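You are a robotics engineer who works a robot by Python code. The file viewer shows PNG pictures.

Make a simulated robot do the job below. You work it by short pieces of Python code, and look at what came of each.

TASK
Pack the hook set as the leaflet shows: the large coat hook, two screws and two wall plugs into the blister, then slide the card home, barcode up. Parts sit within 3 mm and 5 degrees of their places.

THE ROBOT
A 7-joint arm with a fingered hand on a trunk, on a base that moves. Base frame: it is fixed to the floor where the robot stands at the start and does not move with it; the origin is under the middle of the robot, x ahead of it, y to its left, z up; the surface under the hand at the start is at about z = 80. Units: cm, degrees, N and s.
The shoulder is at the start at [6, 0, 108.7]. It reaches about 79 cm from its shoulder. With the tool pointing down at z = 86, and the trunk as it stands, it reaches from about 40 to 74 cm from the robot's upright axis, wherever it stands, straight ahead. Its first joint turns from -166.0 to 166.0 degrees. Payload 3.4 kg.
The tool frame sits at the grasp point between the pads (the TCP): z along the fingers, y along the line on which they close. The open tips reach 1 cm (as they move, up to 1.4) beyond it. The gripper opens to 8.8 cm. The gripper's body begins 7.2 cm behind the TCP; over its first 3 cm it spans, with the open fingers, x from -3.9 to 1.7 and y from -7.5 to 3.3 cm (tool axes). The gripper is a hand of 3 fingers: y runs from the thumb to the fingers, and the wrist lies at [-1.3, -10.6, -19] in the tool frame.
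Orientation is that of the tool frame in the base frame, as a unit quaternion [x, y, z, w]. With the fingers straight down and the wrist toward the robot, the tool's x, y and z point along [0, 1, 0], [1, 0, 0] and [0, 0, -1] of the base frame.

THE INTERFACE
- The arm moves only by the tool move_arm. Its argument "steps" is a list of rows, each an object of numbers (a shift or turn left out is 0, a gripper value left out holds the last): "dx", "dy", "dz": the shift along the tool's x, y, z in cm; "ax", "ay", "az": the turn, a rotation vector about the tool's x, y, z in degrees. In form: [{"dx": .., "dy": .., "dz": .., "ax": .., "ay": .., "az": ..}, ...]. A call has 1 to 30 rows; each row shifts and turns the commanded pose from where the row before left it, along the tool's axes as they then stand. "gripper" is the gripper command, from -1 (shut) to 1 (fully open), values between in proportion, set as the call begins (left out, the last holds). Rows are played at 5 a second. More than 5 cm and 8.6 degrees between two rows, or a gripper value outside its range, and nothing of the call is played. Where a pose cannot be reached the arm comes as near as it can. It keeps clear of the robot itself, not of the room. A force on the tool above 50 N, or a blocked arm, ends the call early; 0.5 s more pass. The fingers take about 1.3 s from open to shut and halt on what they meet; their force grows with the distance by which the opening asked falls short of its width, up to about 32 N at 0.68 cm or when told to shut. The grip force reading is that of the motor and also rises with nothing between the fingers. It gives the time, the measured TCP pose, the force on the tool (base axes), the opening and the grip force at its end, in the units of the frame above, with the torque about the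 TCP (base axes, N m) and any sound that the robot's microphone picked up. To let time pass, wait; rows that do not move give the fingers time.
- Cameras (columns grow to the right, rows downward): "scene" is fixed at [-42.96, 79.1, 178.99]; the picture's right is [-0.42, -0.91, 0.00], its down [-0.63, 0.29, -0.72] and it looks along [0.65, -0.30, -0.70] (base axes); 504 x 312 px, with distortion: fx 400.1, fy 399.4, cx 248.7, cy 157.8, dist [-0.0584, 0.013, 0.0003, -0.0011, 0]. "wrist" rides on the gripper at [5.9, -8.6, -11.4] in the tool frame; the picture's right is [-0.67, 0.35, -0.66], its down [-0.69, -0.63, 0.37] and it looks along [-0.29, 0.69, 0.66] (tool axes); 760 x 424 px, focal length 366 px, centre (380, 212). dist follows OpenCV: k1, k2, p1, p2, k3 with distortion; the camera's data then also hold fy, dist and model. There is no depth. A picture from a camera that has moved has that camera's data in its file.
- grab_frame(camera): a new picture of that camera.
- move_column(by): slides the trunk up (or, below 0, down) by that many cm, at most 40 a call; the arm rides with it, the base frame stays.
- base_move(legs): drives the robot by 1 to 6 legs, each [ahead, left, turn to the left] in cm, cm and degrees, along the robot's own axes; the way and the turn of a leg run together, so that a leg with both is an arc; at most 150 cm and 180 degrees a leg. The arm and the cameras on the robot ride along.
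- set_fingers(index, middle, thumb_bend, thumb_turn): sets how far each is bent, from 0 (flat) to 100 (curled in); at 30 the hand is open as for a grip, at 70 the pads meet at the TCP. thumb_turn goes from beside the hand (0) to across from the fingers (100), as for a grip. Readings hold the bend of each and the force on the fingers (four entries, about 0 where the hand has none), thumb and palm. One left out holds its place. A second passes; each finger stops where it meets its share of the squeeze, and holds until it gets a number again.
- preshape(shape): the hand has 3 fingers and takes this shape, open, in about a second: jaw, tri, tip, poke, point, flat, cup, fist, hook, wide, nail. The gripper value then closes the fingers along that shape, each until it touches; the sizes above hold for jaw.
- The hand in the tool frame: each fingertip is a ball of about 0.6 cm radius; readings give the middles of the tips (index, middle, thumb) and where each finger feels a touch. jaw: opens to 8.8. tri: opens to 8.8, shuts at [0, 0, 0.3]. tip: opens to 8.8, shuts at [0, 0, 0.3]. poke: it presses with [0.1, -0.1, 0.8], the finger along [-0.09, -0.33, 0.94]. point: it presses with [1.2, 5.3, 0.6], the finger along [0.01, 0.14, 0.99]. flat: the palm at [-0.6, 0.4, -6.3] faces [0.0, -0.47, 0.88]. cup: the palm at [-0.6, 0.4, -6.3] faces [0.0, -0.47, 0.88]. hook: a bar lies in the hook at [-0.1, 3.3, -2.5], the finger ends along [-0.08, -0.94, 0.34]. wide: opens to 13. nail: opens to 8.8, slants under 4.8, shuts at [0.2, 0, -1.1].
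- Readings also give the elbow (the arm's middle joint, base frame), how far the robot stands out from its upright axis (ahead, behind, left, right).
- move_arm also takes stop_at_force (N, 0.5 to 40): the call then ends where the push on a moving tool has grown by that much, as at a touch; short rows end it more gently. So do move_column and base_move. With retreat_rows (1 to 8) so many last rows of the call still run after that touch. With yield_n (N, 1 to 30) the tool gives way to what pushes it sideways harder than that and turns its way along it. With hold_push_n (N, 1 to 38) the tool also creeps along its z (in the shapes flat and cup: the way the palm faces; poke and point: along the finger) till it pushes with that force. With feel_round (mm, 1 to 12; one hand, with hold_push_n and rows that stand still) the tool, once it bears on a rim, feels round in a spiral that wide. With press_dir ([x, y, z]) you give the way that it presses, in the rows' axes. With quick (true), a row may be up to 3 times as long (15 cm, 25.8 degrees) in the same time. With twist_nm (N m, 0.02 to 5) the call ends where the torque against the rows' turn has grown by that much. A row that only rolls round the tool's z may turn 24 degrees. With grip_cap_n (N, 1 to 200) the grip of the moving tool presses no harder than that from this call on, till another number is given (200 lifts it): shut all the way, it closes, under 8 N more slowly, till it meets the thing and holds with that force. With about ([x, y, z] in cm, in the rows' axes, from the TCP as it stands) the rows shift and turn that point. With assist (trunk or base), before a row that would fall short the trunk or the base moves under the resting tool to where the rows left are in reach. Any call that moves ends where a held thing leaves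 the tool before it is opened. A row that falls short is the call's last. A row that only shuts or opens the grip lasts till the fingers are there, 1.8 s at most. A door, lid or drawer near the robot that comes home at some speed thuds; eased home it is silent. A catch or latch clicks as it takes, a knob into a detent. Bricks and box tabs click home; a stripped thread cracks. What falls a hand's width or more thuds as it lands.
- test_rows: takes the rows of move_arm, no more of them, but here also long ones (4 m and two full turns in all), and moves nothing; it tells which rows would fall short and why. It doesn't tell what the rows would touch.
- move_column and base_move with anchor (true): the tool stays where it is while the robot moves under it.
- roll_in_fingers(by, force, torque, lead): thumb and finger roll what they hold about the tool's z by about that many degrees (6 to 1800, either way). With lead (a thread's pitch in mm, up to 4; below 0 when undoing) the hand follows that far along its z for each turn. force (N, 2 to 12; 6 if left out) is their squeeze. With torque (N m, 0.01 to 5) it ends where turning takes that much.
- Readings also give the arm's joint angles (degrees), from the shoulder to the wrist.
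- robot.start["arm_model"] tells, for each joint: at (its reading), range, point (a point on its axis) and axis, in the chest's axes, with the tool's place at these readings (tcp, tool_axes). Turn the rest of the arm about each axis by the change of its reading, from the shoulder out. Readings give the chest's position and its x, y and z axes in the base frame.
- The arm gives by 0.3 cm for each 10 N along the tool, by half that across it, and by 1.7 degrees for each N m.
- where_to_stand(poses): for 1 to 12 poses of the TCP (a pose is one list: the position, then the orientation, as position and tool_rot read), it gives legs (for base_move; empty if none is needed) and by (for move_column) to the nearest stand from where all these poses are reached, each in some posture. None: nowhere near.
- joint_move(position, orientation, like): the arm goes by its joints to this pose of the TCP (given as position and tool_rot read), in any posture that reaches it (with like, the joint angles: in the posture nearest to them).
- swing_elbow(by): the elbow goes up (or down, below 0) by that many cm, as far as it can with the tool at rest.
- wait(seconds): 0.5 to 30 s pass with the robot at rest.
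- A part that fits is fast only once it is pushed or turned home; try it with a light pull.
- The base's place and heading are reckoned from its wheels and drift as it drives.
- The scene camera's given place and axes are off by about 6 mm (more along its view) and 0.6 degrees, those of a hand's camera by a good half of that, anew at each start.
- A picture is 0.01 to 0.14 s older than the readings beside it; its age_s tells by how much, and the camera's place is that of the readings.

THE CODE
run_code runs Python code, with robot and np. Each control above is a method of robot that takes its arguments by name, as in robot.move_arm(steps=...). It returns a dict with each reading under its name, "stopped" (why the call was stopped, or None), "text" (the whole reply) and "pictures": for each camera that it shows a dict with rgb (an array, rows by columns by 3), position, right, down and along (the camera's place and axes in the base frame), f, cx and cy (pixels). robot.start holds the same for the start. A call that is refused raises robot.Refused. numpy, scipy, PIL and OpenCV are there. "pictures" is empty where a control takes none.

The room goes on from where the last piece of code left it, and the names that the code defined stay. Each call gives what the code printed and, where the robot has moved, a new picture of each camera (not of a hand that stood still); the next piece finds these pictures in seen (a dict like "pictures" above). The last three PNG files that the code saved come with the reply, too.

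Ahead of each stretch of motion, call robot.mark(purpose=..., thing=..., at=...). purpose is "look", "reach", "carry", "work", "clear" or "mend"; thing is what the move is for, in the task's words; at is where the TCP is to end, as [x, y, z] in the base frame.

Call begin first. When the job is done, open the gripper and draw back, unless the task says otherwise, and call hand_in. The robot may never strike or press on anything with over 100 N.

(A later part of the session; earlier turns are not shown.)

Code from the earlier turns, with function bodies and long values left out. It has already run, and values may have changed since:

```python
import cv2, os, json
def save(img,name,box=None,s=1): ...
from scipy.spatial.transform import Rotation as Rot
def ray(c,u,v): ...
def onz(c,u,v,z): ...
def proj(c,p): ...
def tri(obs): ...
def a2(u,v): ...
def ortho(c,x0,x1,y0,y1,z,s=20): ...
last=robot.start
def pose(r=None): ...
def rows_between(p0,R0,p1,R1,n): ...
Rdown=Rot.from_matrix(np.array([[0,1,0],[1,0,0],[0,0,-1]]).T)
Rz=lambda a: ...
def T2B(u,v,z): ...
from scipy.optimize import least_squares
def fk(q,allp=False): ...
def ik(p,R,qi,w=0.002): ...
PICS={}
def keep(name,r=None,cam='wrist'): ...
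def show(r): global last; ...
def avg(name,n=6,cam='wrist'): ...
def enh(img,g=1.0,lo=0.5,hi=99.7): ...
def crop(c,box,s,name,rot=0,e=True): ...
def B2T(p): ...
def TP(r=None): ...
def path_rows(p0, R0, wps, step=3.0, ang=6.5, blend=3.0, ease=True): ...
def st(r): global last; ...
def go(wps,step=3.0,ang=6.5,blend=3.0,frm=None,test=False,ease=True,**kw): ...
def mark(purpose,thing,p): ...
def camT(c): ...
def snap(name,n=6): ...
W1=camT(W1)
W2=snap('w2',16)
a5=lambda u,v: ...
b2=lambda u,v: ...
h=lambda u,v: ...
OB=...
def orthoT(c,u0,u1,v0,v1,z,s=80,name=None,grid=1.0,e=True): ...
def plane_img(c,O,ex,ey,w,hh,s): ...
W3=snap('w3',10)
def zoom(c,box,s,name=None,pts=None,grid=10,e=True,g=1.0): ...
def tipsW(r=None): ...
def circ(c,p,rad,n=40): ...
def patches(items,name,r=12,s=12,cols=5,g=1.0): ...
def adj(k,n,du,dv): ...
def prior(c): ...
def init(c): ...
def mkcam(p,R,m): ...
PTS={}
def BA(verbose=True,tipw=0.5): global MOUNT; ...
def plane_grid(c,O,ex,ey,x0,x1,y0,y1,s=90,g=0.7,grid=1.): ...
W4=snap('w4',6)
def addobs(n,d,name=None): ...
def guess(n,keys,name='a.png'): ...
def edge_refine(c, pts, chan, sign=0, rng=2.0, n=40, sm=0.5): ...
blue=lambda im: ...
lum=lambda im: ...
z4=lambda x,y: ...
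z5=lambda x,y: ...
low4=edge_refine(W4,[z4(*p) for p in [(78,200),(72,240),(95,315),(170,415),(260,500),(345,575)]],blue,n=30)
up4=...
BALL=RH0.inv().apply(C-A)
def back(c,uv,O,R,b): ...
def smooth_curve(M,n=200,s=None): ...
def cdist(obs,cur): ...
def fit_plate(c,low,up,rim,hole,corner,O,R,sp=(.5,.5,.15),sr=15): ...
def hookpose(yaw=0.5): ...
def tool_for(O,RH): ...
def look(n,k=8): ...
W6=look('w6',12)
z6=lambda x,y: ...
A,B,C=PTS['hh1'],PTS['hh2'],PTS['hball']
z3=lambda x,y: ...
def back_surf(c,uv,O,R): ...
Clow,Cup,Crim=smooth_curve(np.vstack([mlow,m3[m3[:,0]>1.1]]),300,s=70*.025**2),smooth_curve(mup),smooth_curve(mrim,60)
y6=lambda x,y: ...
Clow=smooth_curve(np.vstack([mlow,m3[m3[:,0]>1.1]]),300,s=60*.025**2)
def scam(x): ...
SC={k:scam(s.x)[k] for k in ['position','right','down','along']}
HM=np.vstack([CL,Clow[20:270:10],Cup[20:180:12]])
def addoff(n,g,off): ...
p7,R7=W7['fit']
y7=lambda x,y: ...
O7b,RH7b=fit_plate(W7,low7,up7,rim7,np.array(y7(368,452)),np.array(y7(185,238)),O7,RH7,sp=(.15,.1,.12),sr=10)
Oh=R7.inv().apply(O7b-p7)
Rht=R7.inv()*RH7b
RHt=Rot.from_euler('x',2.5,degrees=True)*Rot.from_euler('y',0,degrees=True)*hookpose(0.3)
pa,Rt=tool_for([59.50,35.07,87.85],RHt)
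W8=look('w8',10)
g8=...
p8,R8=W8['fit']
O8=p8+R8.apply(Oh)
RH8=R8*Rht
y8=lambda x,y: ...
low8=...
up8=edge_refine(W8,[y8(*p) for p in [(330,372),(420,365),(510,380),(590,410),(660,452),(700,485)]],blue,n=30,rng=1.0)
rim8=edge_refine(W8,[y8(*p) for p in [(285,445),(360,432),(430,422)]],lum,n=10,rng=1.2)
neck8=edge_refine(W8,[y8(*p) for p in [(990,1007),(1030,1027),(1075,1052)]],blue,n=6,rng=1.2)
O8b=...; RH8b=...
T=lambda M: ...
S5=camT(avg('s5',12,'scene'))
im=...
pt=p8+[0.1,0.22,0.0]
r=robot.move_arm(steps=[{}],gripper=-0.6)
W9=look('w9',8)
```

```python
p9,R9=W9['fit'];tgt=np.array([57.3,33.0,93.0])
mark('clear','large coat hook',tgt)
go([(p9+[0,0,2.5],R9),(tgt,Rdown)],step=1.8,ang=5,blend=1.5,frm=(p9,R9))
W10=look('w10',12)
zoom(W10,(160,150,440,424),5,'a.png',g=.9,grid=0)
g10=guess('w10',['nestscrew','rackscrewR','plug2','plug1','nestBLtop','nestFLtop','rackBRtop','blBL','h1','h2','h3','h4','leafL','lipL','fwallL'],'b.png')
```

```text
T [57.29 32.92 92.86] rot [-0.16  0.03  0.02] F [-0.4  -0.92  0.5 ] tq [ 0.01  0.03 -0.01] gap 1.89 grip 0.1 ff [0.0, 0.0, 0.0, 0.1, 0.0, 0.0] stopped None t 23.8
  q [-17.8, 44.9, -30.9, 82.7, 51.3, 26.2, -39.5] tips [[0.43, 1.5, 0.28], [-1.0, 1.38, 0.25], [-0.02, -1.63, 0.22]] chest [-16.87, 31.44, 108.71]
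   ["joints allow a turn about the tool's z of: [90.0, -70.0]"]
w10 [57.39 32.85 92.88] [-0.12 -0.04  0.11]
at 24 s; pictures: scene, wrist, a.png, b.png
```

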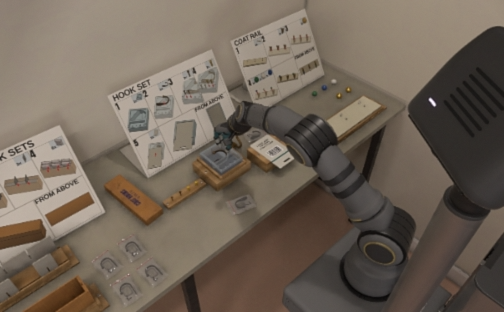

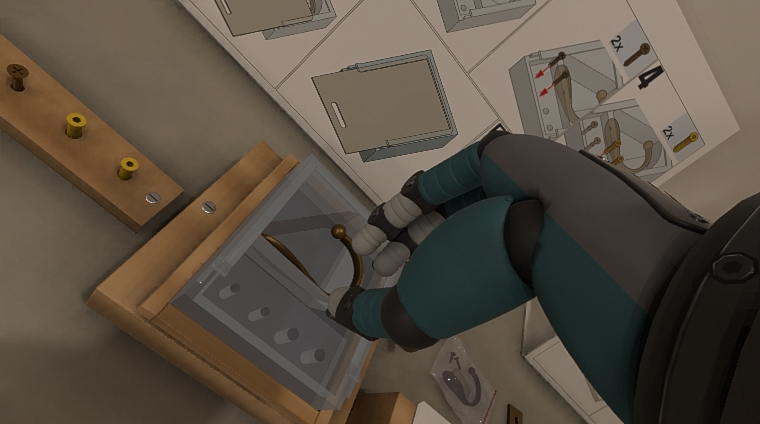

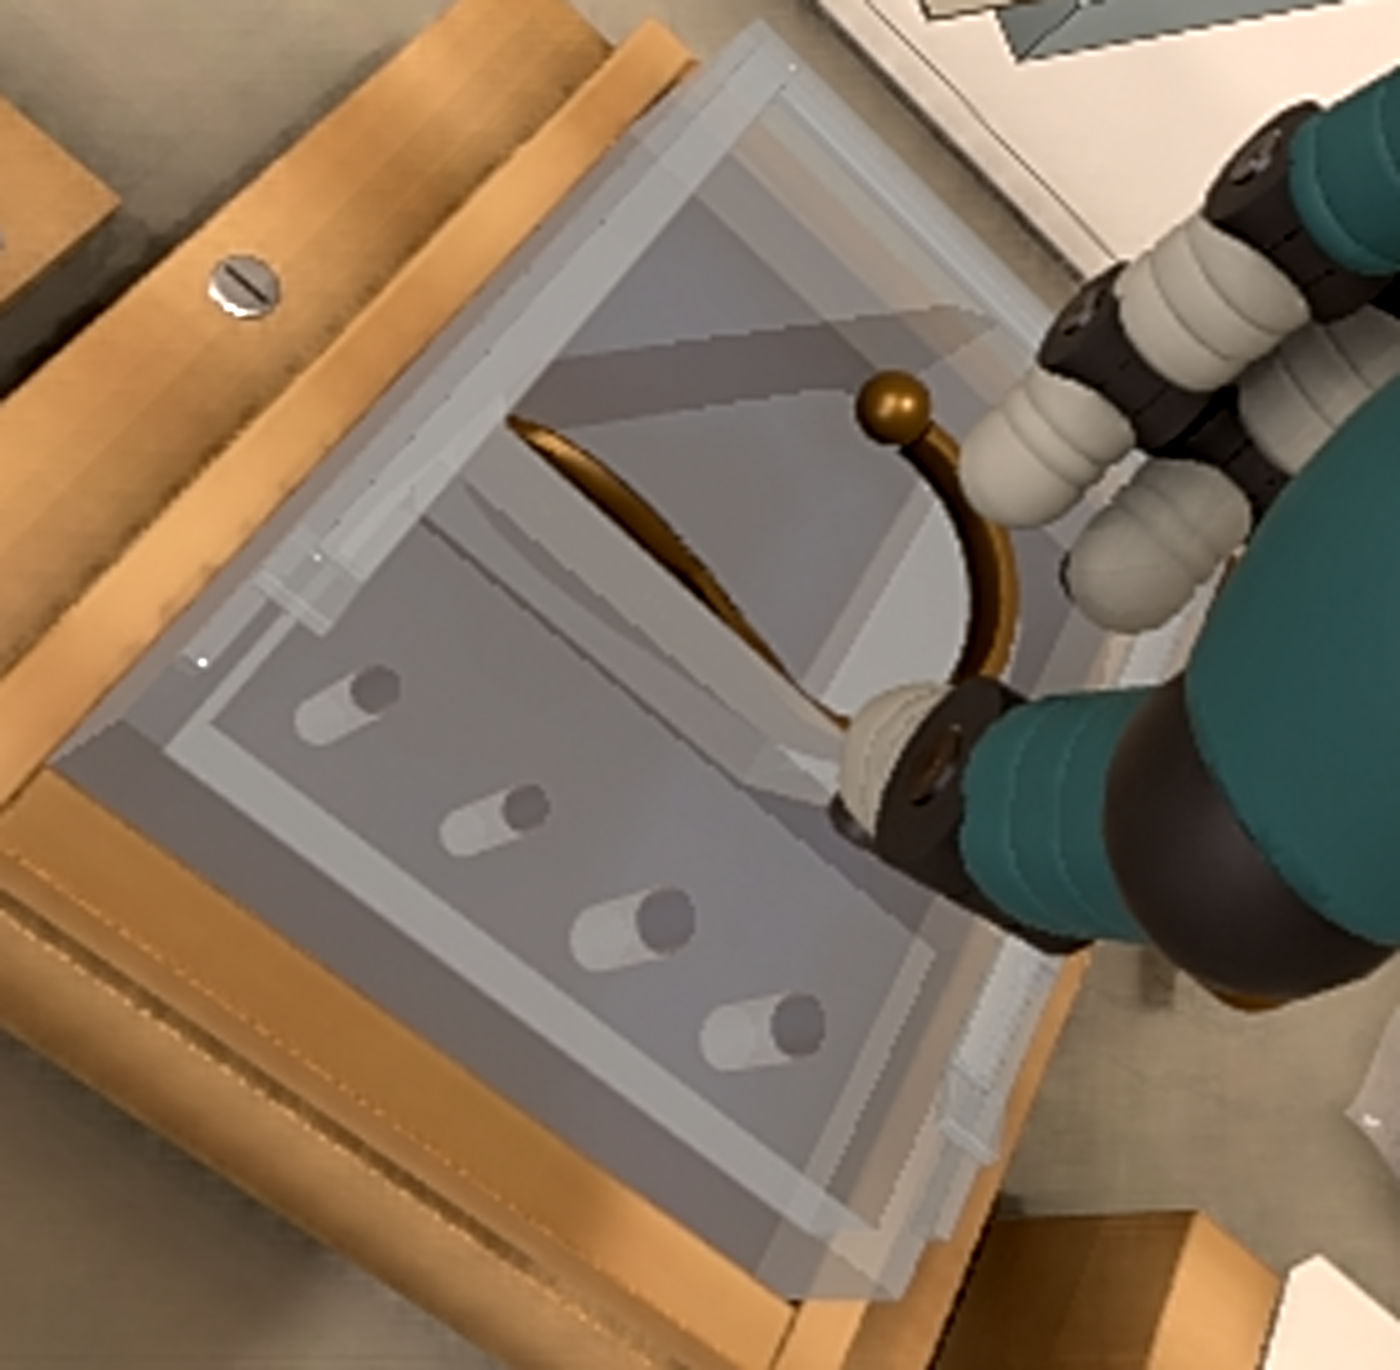

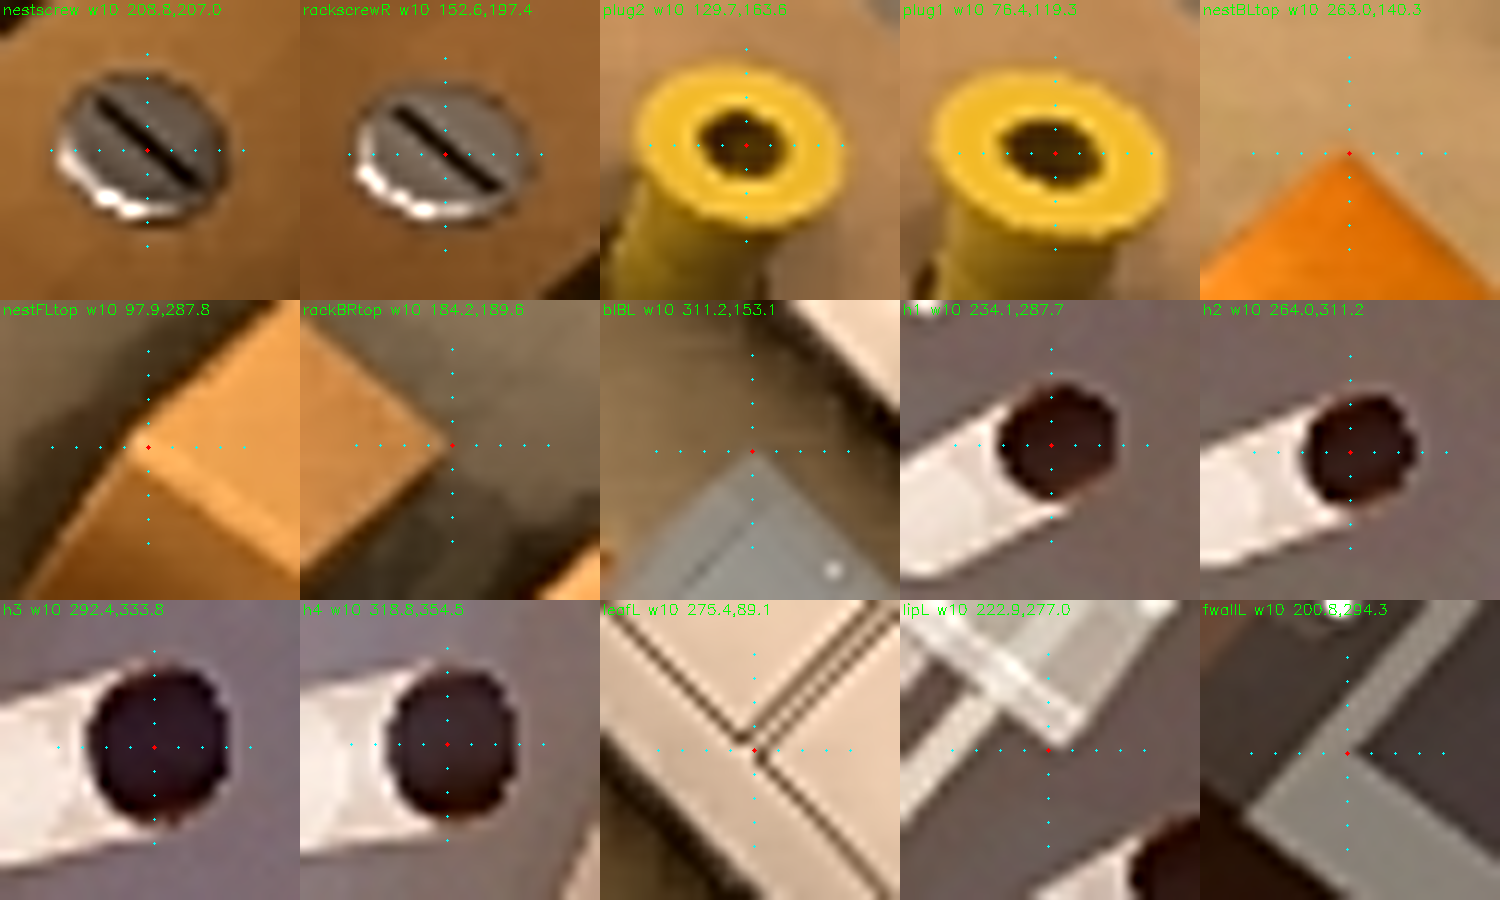

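```python
addoff('w10',g10,{'nestscrew':(-.4,-.1),'rackscrewR':(-.2,0),'plug2':(-.4,0),'plug1':(-.3,0),'nestBLtop':(0,-.2),'nestFLtop':(-1,-.3),'rackBRtop':(0,0),'leafL':(-.2,.1)})
OB['screw2']=[('w1',*b2(329,236)),('w10',17.5,70.5)]
BA(['screw2','h1','plug1'])
for k,o in {'h1':(.6,-.2),'h2':(.8,-.1),'h3':(.5,-.2),'h4':(.5,0),'lipL':(1.1,-.3),'fwallL':(.3,-.2),'blBL':(0,0)}.items():
    print(k,onz(W10,g10[k][0]+o[0],g10[k][1]+o[1],PTS[k][2])-PTS[k])
z10=lambda x,y:(160+(x+.5)/5-.5,150+(y+.5)/5-.5)
t=np.linspace(0,2*np.pi,13)[:-1]
def fit_ball(c,u,v,r,t0=0,t1=360):
    t=np.radians(np.linspace(t0,t1,12));e=edge_refine(c,np.c_[u+r*np.cos(t),v+r*np.sin(t)],blue,n=40,rng=1.5)
    s=least_squares(lambda x:np.hypot(e[:,0]-x[0],e[:,1]-x[1])-x[2],[u,v,r],loss='soft_l1',f_scale=.2);return s.x
bx=fit_ball(W10,*z10(893,407),7.5,90,360);b3=fit_ball(W3,313.7,242.6,7.8,90,360);print(bx,b3)
d3=(C-W3['position'])@W3['along'];d10=d3*b3[2]/bx[2];o,d=ray(W10,bx[0],bx[1]);print('ball by size',o+d*d10/(d@W10['along']),'r',b3[2]*d3/366)
print('ball on z',[onz(W10,bx[0],bx[1],z) for z in (85.2,85.5)])
# pocket outline from W2 at rim height
o2=lambda x,y:onz(W2,*a5(x,y),87.15)
pk=np.array([o2(*p) for p in [(523,430),(540,405),(572,374),(985,344),(1040,365),(1100,430),(1148,510),(1156,620),(1135,700),(1080,765),(1000,790)]]+[o2(847,722),o2(530,438)])
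print(pk)
im=orthoT(W10,57,67,27,38,85.5,110)
for p in pk: cv2.circle(im,(int((38-p[1])*110),int((67-p[0])*110)),4,(255,0,0),-1)
save(im,'a.png')
zoom(W10,(245,215,385,320),10,'b.png',g=1.1,grid=10);
```

```text
cost 23.4 mount [-0.12 -0.02 -0.   -0.21  0.13 -0.44  0.   -0.02] sd [0.1  0.14 0.15 0.16 0.14 0.15]
w1 [-0.06 -0.03  0.   -0.08  0.08 -0.04] [ 33.83  41.04 108.07]
w10 [ 0.01 -0.02 -0.01  0.03 -0.    0.05] [57.41 32.83 92.87]
w2 [-0.03  0.03 -0.09 -0.04  0.01  0.02] [56.46 30.44 94.24]
w3 [ 0.01  0.02 -0.01  0.02  0.04 -0.01] [43.61 54.9  88.39]
w4 [ 0.04 -0.01  0.03  0.05 -0.04 -0.02] [43.84 56.82 82.31]
w6 [-0.02  0.05  0.01 -0.03 -0.06 -0.01] [60.17 34.09 90.82]
w7 [-0.02  0.01  0.08  0.04  0.   -0.03] [59.73 34.32 88.7 ]
w8 [ 0.07 -0.05 -0.03 -0.08  0.04  0.04] [59.89 34.02 88.12]
plug1 [59.46 46.9  82.87] [0.17 0.11 0.19] [(0.1, 0.1), (-0.1, 0.0), (0.1, 0.0), (-0.0, -0.1)]
h1 [56.53 35.48 85.89] [0.15 0.11 0.18] [(0.0, -0.2), (-0.1, 0.0), (0.2, 0.2), (-0.1, -0.1)]
screw2 [59.48 50.14 82.74] [0.17 0.11 0.19] [(0.1, -0.2), (-0.0, 0.1)]
tips [(1.7, -0.8), (-1.2, 1.4)]
h1 [ 0.04 -0.04  0.  ]
h2 [ 0.04 -0.05  0.  ]
h3 [ 0.04 -0.03  0.  ]
h4 [ 0.03 -0.04  0.  ]
lipL [ 0.05 -0.05  0.  ]
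fwallL [ 0.03 -0.03  0.  ]
blBL [ 0.01 -0.01  0.  ]
[338.17 231.14   7.55] [313.73 242.82   8.02]
ball by size [64.27 32.3  85.39] r 0.5165166956078326
ball on z [array([64.42, 32.23, 85.2 ]), array([64.18, 32.34, 85.5 ])]
[[59.   36.42 87.15]
 [59.37 36.48 87.15]
 [59.94 36.49 87.15]
 [64.62 33.09 87.15]
 [65.06 32.32 87.15]
 [64.98 31.09 87.15]
 [64.55 29.86 87.15]
 [63.22 28.92 87.15]
 [61.99 28.6  87.15]
 [60.64 28.81 87.15]
 [59.6  29.56 87.15]
 [58.92 31.61 87.15]
 [58.98 36.31 87.15]]
at 24 s; pictures: a.png, b.png
```

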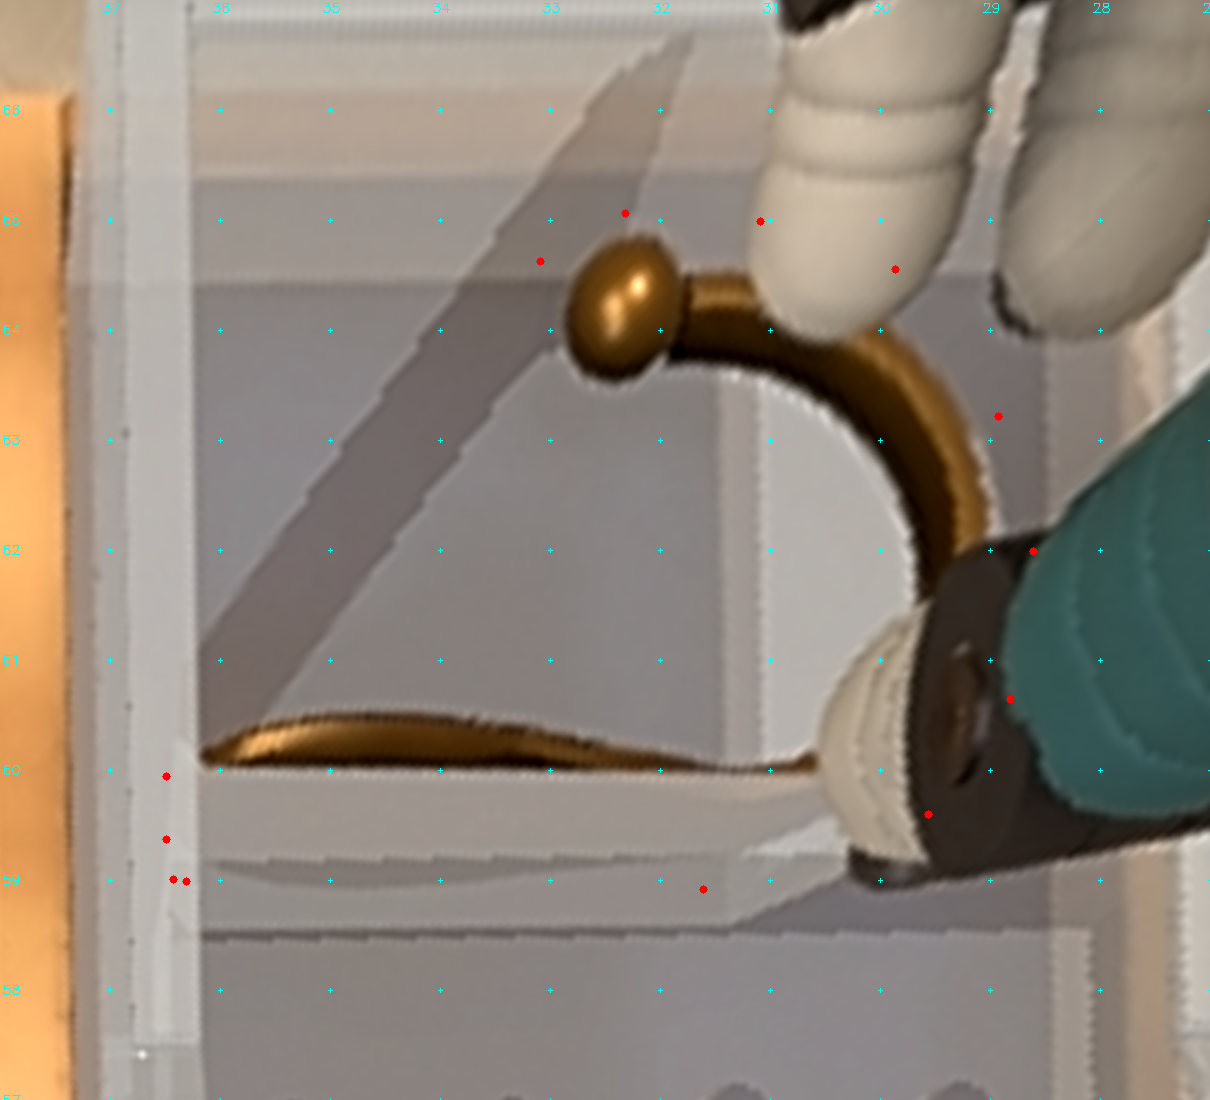

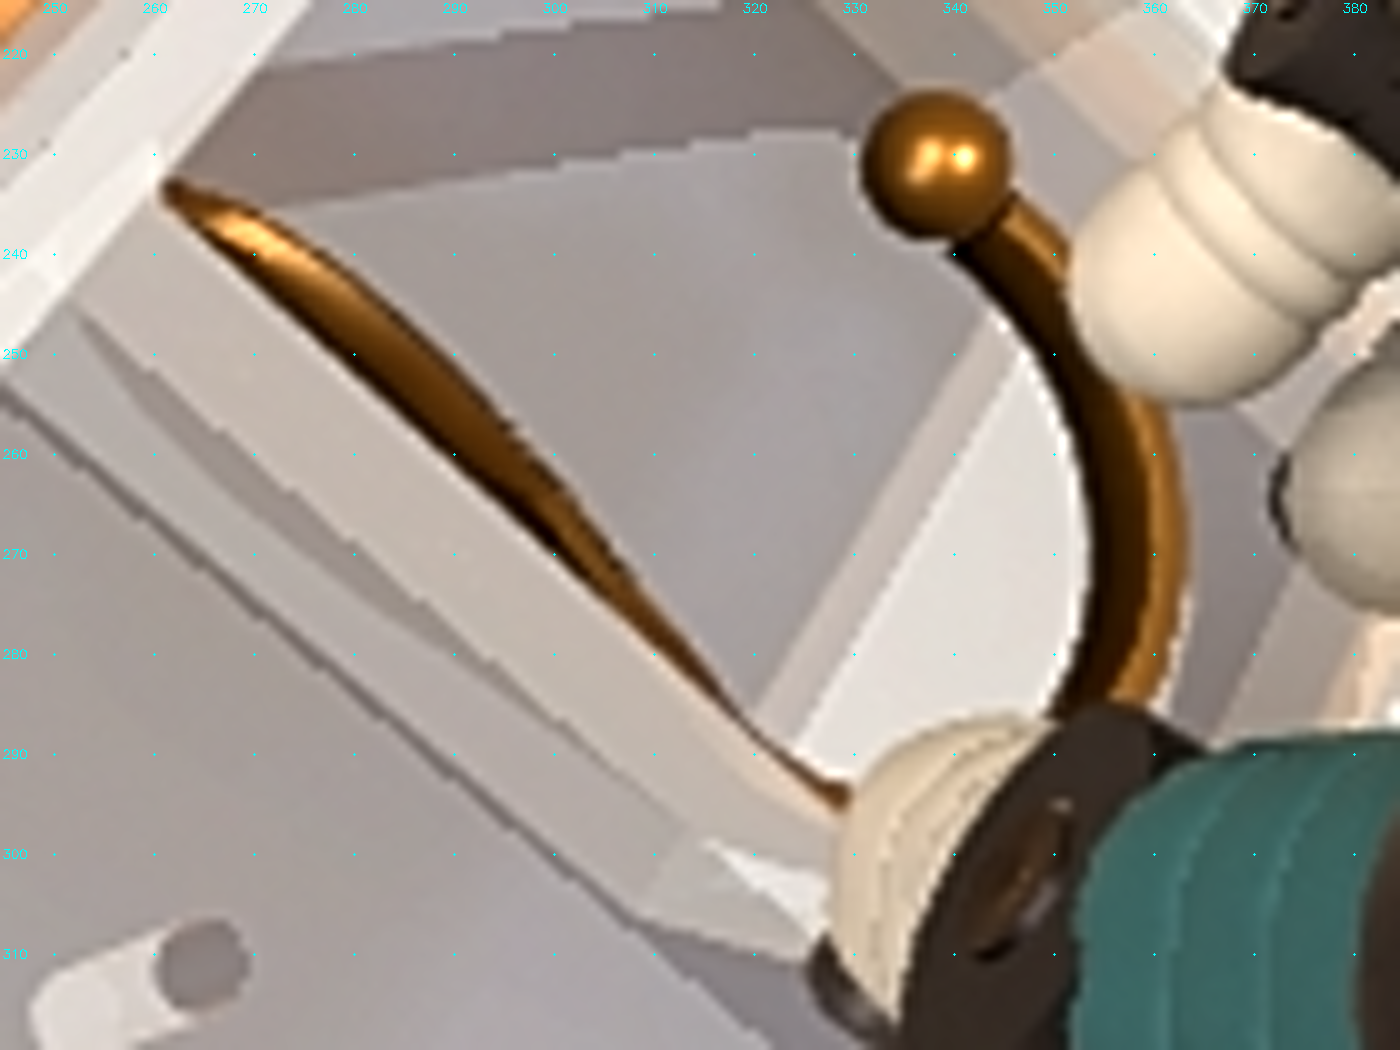

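```python
A,B,C=PTS['hh1'],PTS['hh2'],PTS['hball']
ea=(B-A)/np.linalg.norm(B-A);nz=np.cross(ea,C-A);nz/=np.linalg.norm(nz);eb=np.cross(nz,ea);RH0=Rot.from_matrix(np.array([ea,eb,nz]).T);BALL=RH0.inv().apply(C-A)
z1=lambda x,y:(80+(x+.5)/12-.5,130+(y+.5)/12-.5)
E1o=edge_refine(W1,[z1(*p) for p in [(780,655),(860,678),(960,680),(1060,648),(1135,580),(1172,480),(1160,385),(1110,290),(1020,212)]],blue,n=40,rng=1.)
E1i=edge_refine(W1,[z1(*p) for p in [(790,588),(870,614),(960,617),(1040,598),(1095,545),(1108,460),(1085,375),(1035,310),(985,268)]],blue,n=40,rng=1.)
E3o=edge_refine(W3,[z3(*p) for p in [(770,340),(820,398),(860,480),(878,570),(876,650)]],blue,n=20,rng=1.)
E3i=edge_refine(W3,[z3(*p) for p in [(715,382),(765,435),(797,510),(807,590),(802,665)]],blue,n=20,rng=1.)
E3n=np.vstack([edge_refine(W3,[z3(*p) for p in [(560,820),(620,838),(690,835),(740,822)]],blue,n=10,rng=1.),edge_refine(W3,[z3(*p) for p in [(580,725),(630,772),(690,786),(740,772)]],blue,n=10,rng=1.)])
y10=lambda x,y:(245+(x+.5)/10-.5,215+(y+.5)/10-.5)
E10=np.vstack([edge_refine(W10,[y10(*p) for p in [(965,270),(1020,330),(1065,420),(1088,520),(1085,620),(1062,690)]],blue,n=25,rng=1.),edge_refine(W10,[y10(*p) for p in [(1170,430),(1186,510),(1186,600),(1168,685)]],blue,n=14,rng=1.),edge_refine(W10,[y10(*p) for p in [(1028,202),(1048,222),(1066,245)]],blue,n=4,rng=1.),edge_refine(W10,[y10(*p) for p in [(770,743),(805,770),(840,787)]],blue,n=5,rng=1.)])
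U10=edge_refine(W10,[y10(*p) for p in [(180,182),(250,200),(330,250),(420,335),(470,385)]],blue,n=20,rng=1.)
L10=edge_refine(W10,[y10(*p) for p in [(100,348),(160,418),(260,510),(360,583)]],blue,n=16,rng=1.)
CC=np.array([3.6,2.45]);ang=np.radians(np.linspace(-90,95,8))
def tube_res(c,E,O,R,rad,w,t):
    out=[];n=np.linspace(-1,1,41)*w
    for u,v in E:
        o,d=ray(c,u,v);o=R.inv().apply(o-O);d=R.inv().apply(d);q=o[:2]+np.outer((n-o[2])/d[2],d[:2])-CC
        a=np.arctan2(q[:,1],q[:,0]);rr=np.hypot(*q.T)-CubicSpline(ang,rad)(np.clip(a,ang[0]-.1,ang[-1]+.1))
        hw=t/2*np.sqrt(np.clip(1-(n/w)**4,0,1));sgn=np.sign(rr[20]);out.append(np.min(sgn*rr-hw))
    return np.array(out)
from scipy.interpolate import CubicSpline
s=least_squares(lambda x:np.r_[tube_res(W1,np.vstack([E1o,E1i]),A,RH0,x[:8],x[8],x[9])/.04,tube_res(W3,np.vstack([E3o,E3i,E3n]),A,RH0,x[:8],x[8],x[9])/.025],np.r_[np.full(8,2.3),.37,.35],loss='soft_l1');TB=s.x;print(TB,s.cost)
mlow=back(W4,low4,A,RH0,0.0);mup=back(W4,up4,A,RH0,0.30);Clow2,Cup2=smooth_curve(mlow),smooth_curve(mup)
def f(x):
    O=x[:3];R=Rot.from_rotvec(np.radians(x[3:]))*hookpose(0);T=lambda M:proj(W10,O+R.apply(M))
    return np.r_[tube_res(W10,E10,O,R,TB[:8],TB[8],TB[9])/.03,cdist(U10,T(Cup2))/.5,cdist(L10,T(Clow2))/.6,(T(BALL)[0]-bx[:2])/.15,(O[2]-85.5)/.12,x[3:5]/2]
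s=least_squares(f,[59.5,35.2,85.5,0,0,0],loss='soft_l1');print(s.x,np.sqrt(np.diag(np.linalg.inv(s.jac.T@s.jac))),s.cost)
OH,RHf=s.x[:3],Rot.from_rotvec(np.radians(s.x[3:]))*hookpose(0)
aa=np.linspace(ang[0],ang[-1],40);ro=CubicSpline(ang,TB[:8])(aa)+TB[9]/2
tt=np.linspace(0,2*np.pi,30)
HULL=np.vstack([np.c_[CC+ro[:,None]*np.c_[np.cos(aa),np.sin(aa)],np.zeros(40)],BALL+.49*np.c_[np.cos(tt),np.sin(tt),0*tt],[[a,b,0] for a in np.linspace(-1.08,3.6,15) for b in (0,.3)]])
im=orthoT(W2,57.5,66.5,27,38,87.15,120,grid=0)
for p in OH+RHf.apply(HULL)-[.04,-.04,0]: cv2.circle(im,(int((38-p[1])*120),int((66.5-p[0])*120)),2,(255,0,0),-1)
save(im,'a.png');Hh=OH+RHf.apply(HULL);print(Hh.min(0),Hh.max(0))
im=np.hstack([orthoT(c,57.5,66.5,27,38,84.35,70) for c in (W2,W6)]);save(im,'b.png')
```

```text
[2.2  2.36 2.38 2.39 2.38 2.32 2.22 2.13 0.41 0.41] 19.041663430506706
[59.46 35.39 85.63  0.4   0.24 -0.57] [0.05 0.03 0.08 0.55 0.22 0.36] 17.26405181936976
[59.41 29.17 85.57] [64.6  36.47 85.64]
at 24 s; pictures: a.png, b.png
```

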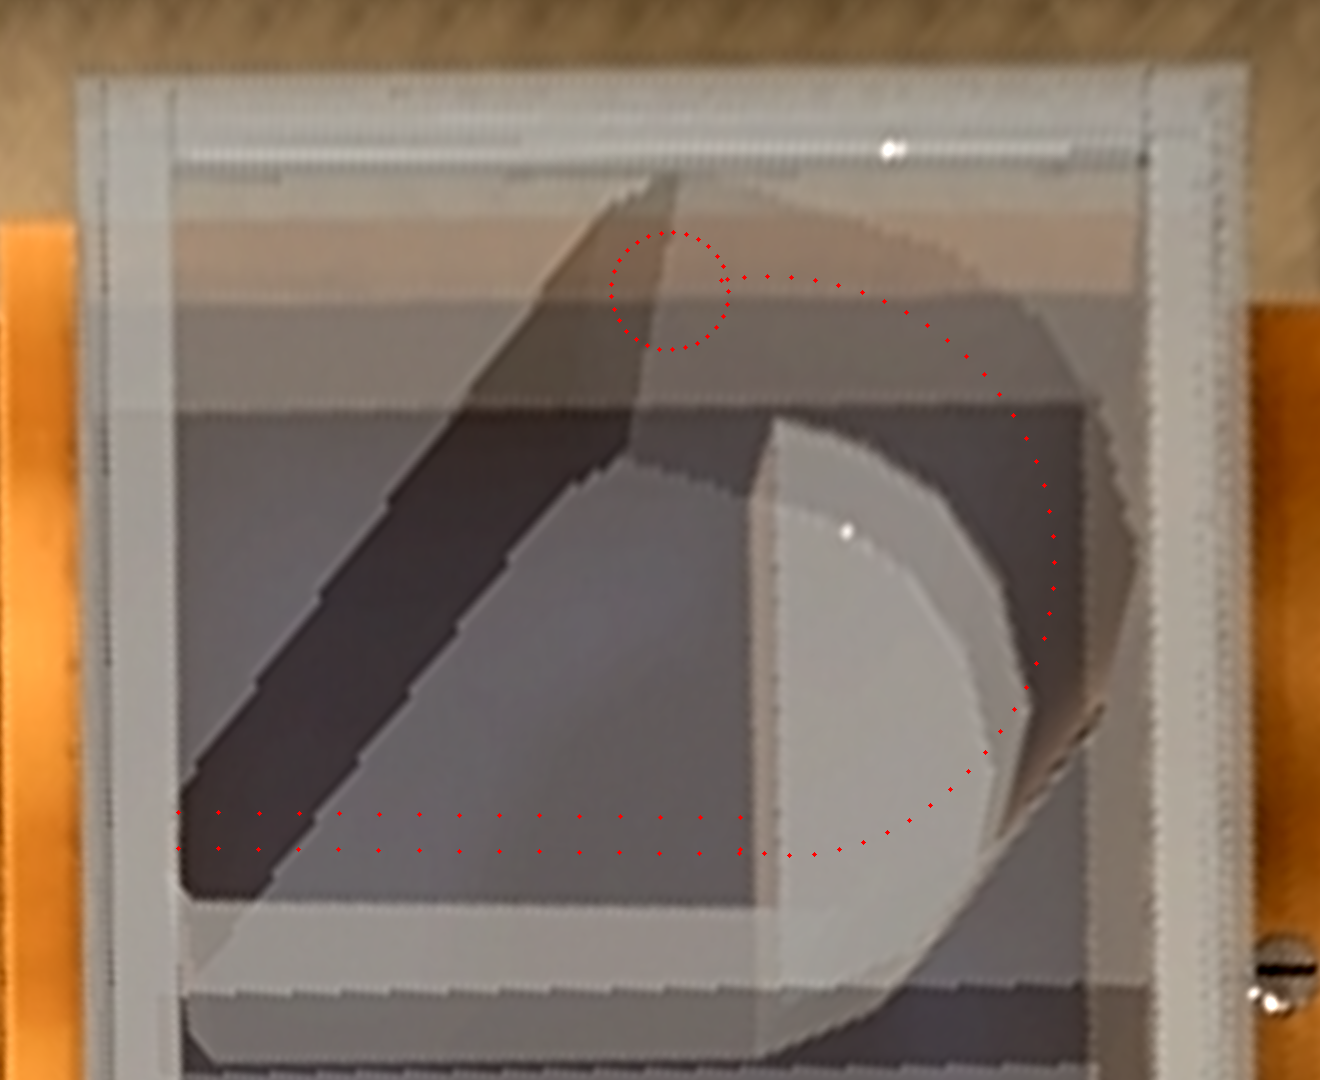

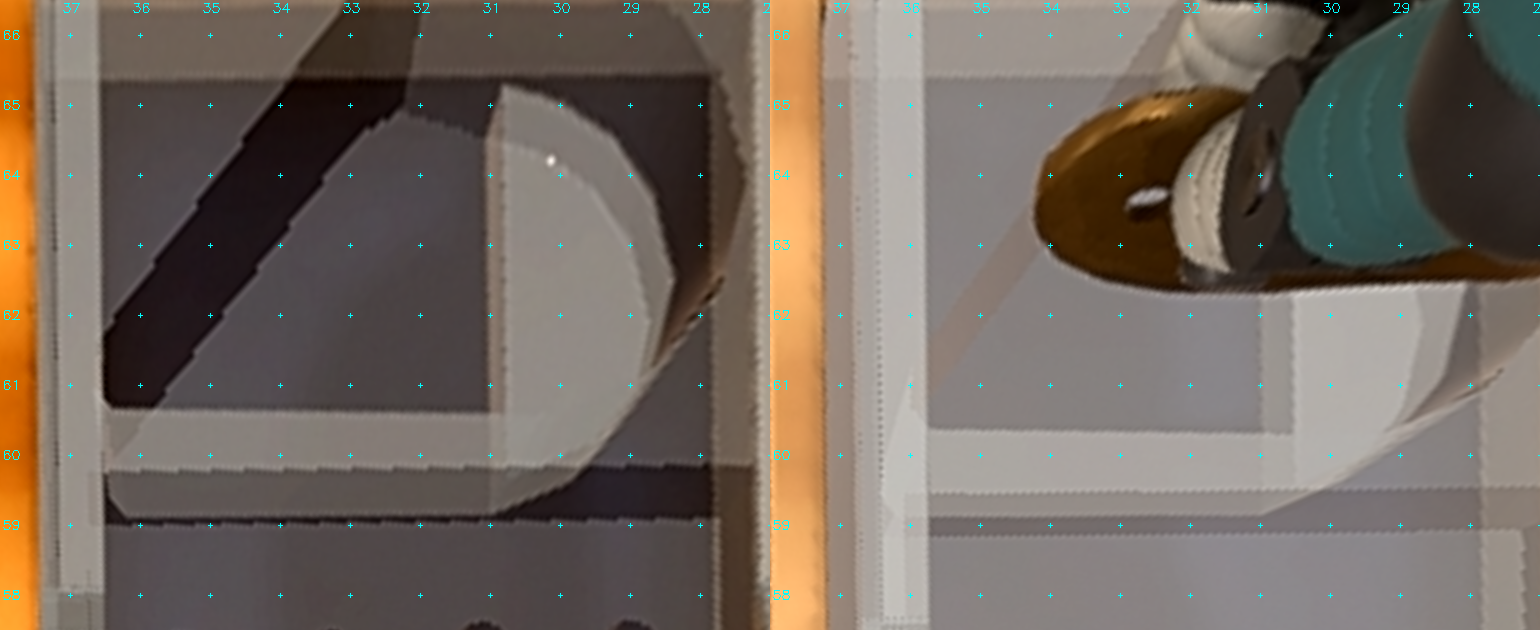

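```python
mark('mend','large coat hook',[61.3,30,86.3])
r=robot.preshape(shape='poke');st(r);print(r['bend'])
c=look('w11',4);zoom(c,(240,150,560,400),4,'a.png',pts=np.vstack([circ(c,c['fit'][0]+c['fit'][1].apply(t),.6) for t in last['fingertips']]),g=.8,grid=0);
```

```text
T [57.25 32.94 92.89] rot [-0.16  0.03  0.02] F [-0.56 -1.08  0.  ] tq [-0.01  0.03 -0.01] gap 0.0 grip 0.0 ff [0.0, 0.1, 0.0, 0.1, 0.0, 0.0] stopped None t 25.4
  q [-17.8, 44.8, -30.9, 82.8, 51.3, 26.2, -39.5] tips [[0.09, 0.39, 0.43], [-0.67, -0.16, -3.44], [0.93, 0.0, -3.15]] chest [-16.87, 31.44, 108.71]
[68.0, 90.0, 100.0, 92.0]
w11 [57.35 32.86 92.91] [-0.11 -0.04  0.11]
at 25 s; pictures: scene, wrist, a.png
```

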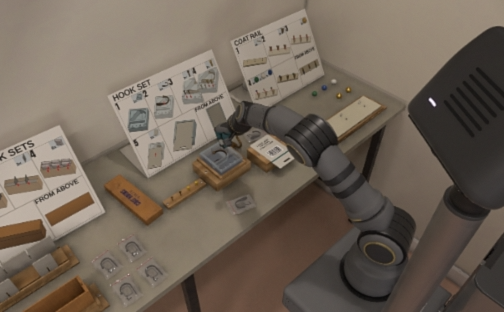

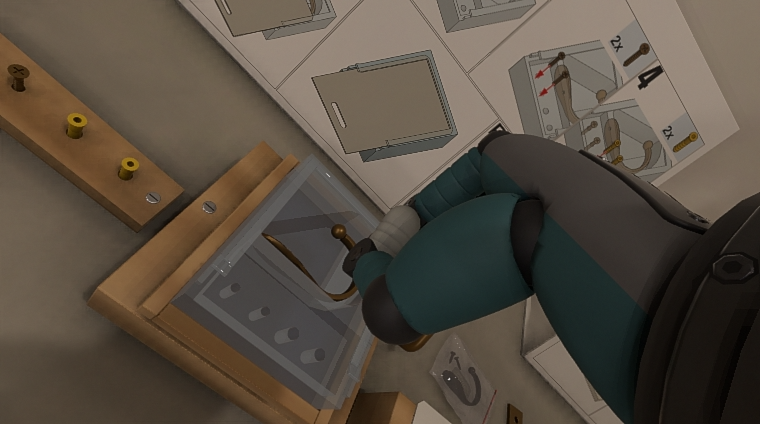

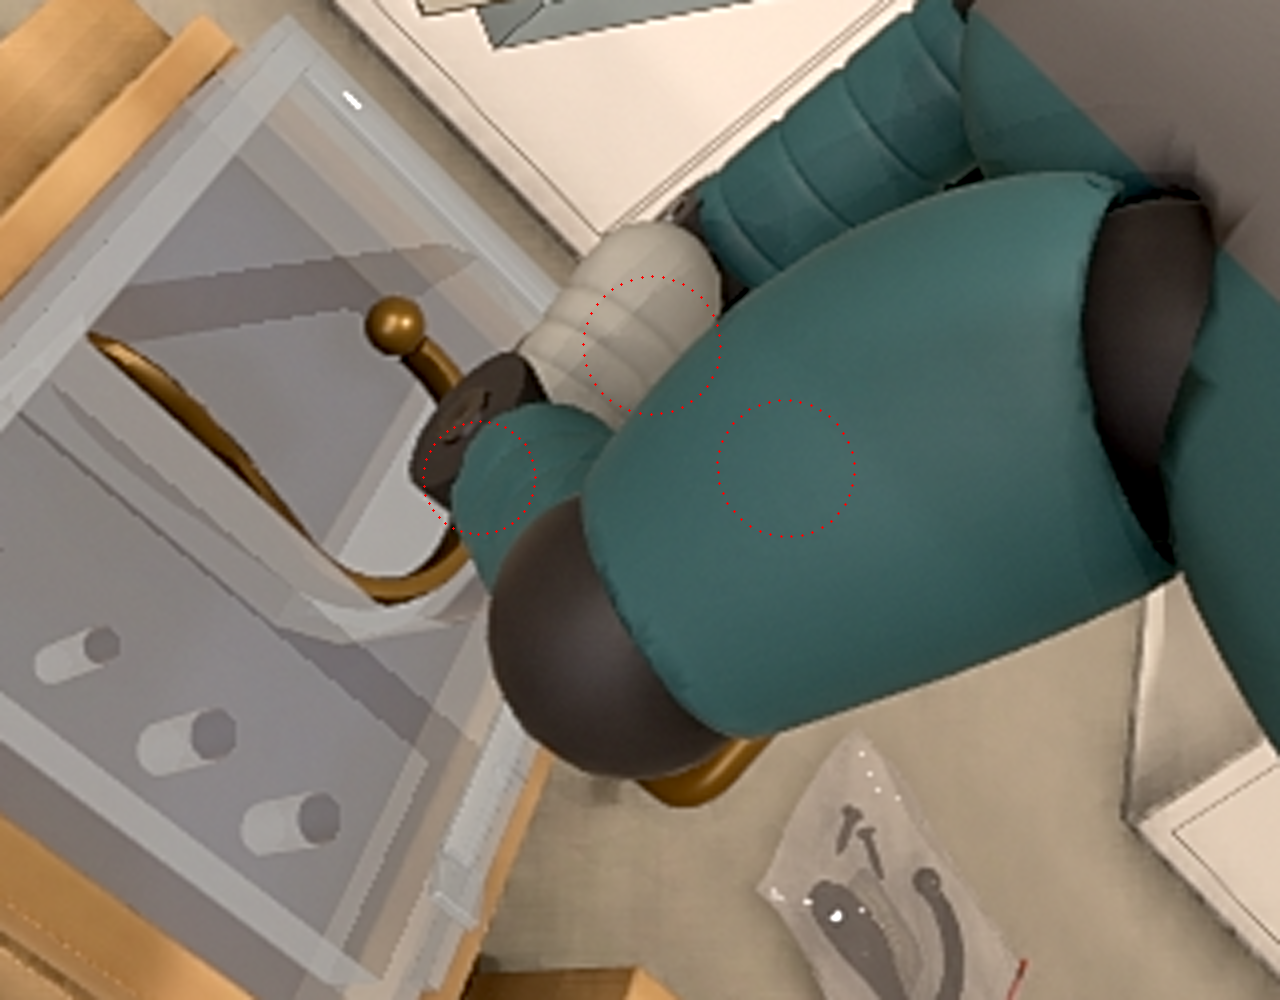

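```python
p0,R0=W10['fit']
wps=[([60.95,30.9,89.0],Rdown),([60.95,30.8,86.5],Rdown)]
go(wps,step=1.2,blend=1.5,frm=(p0,R0),stop_at_force=3)
W12=look('w12',8)
g12=guess('w12',['nestscrew','rackscrewR','plug2','nestBLtop','rackBRtop','blBL','h1','h2','h3','leafL','lipL'],'b.png')
zoom(W12,(200,130,460,400),5,'a.png',g=.9,grid=0);print(tipsW())
```

```text
T [61.02 31.   86.63] rot [-0.07  0.09  0.02] F [ 0.54 -0.59 -0.4 ] tq [-0.   -0.01  0.02] gap 0.0 grip 0.1 ff [0.0, 0.0, 0.0, 0.1, 0.1, 0.0] stopped None t 29.0
  q [-11.1, 59.6, -28.1, 67.9, 55.8, 26.4, -41.3] tips [[0.17, 0.12, 0.32], [-0.61, -0.32, -4.06], [0.56, -0.17, -3.43]] chest [-16.89, 31.49, 108.52]
   ["joints allow a turn about the tool's z of: [70.0, -50.0]"]
w12 [61.06 30.98 86.65] [-0.06  0.01  0.1 ]
[[61.14 31.17 86.31]
 [60.7  30.4  90.69]
 [60.85 31.57 90.06]]
at 29 s; pictures: scene, wrist, b.png, a.png
```

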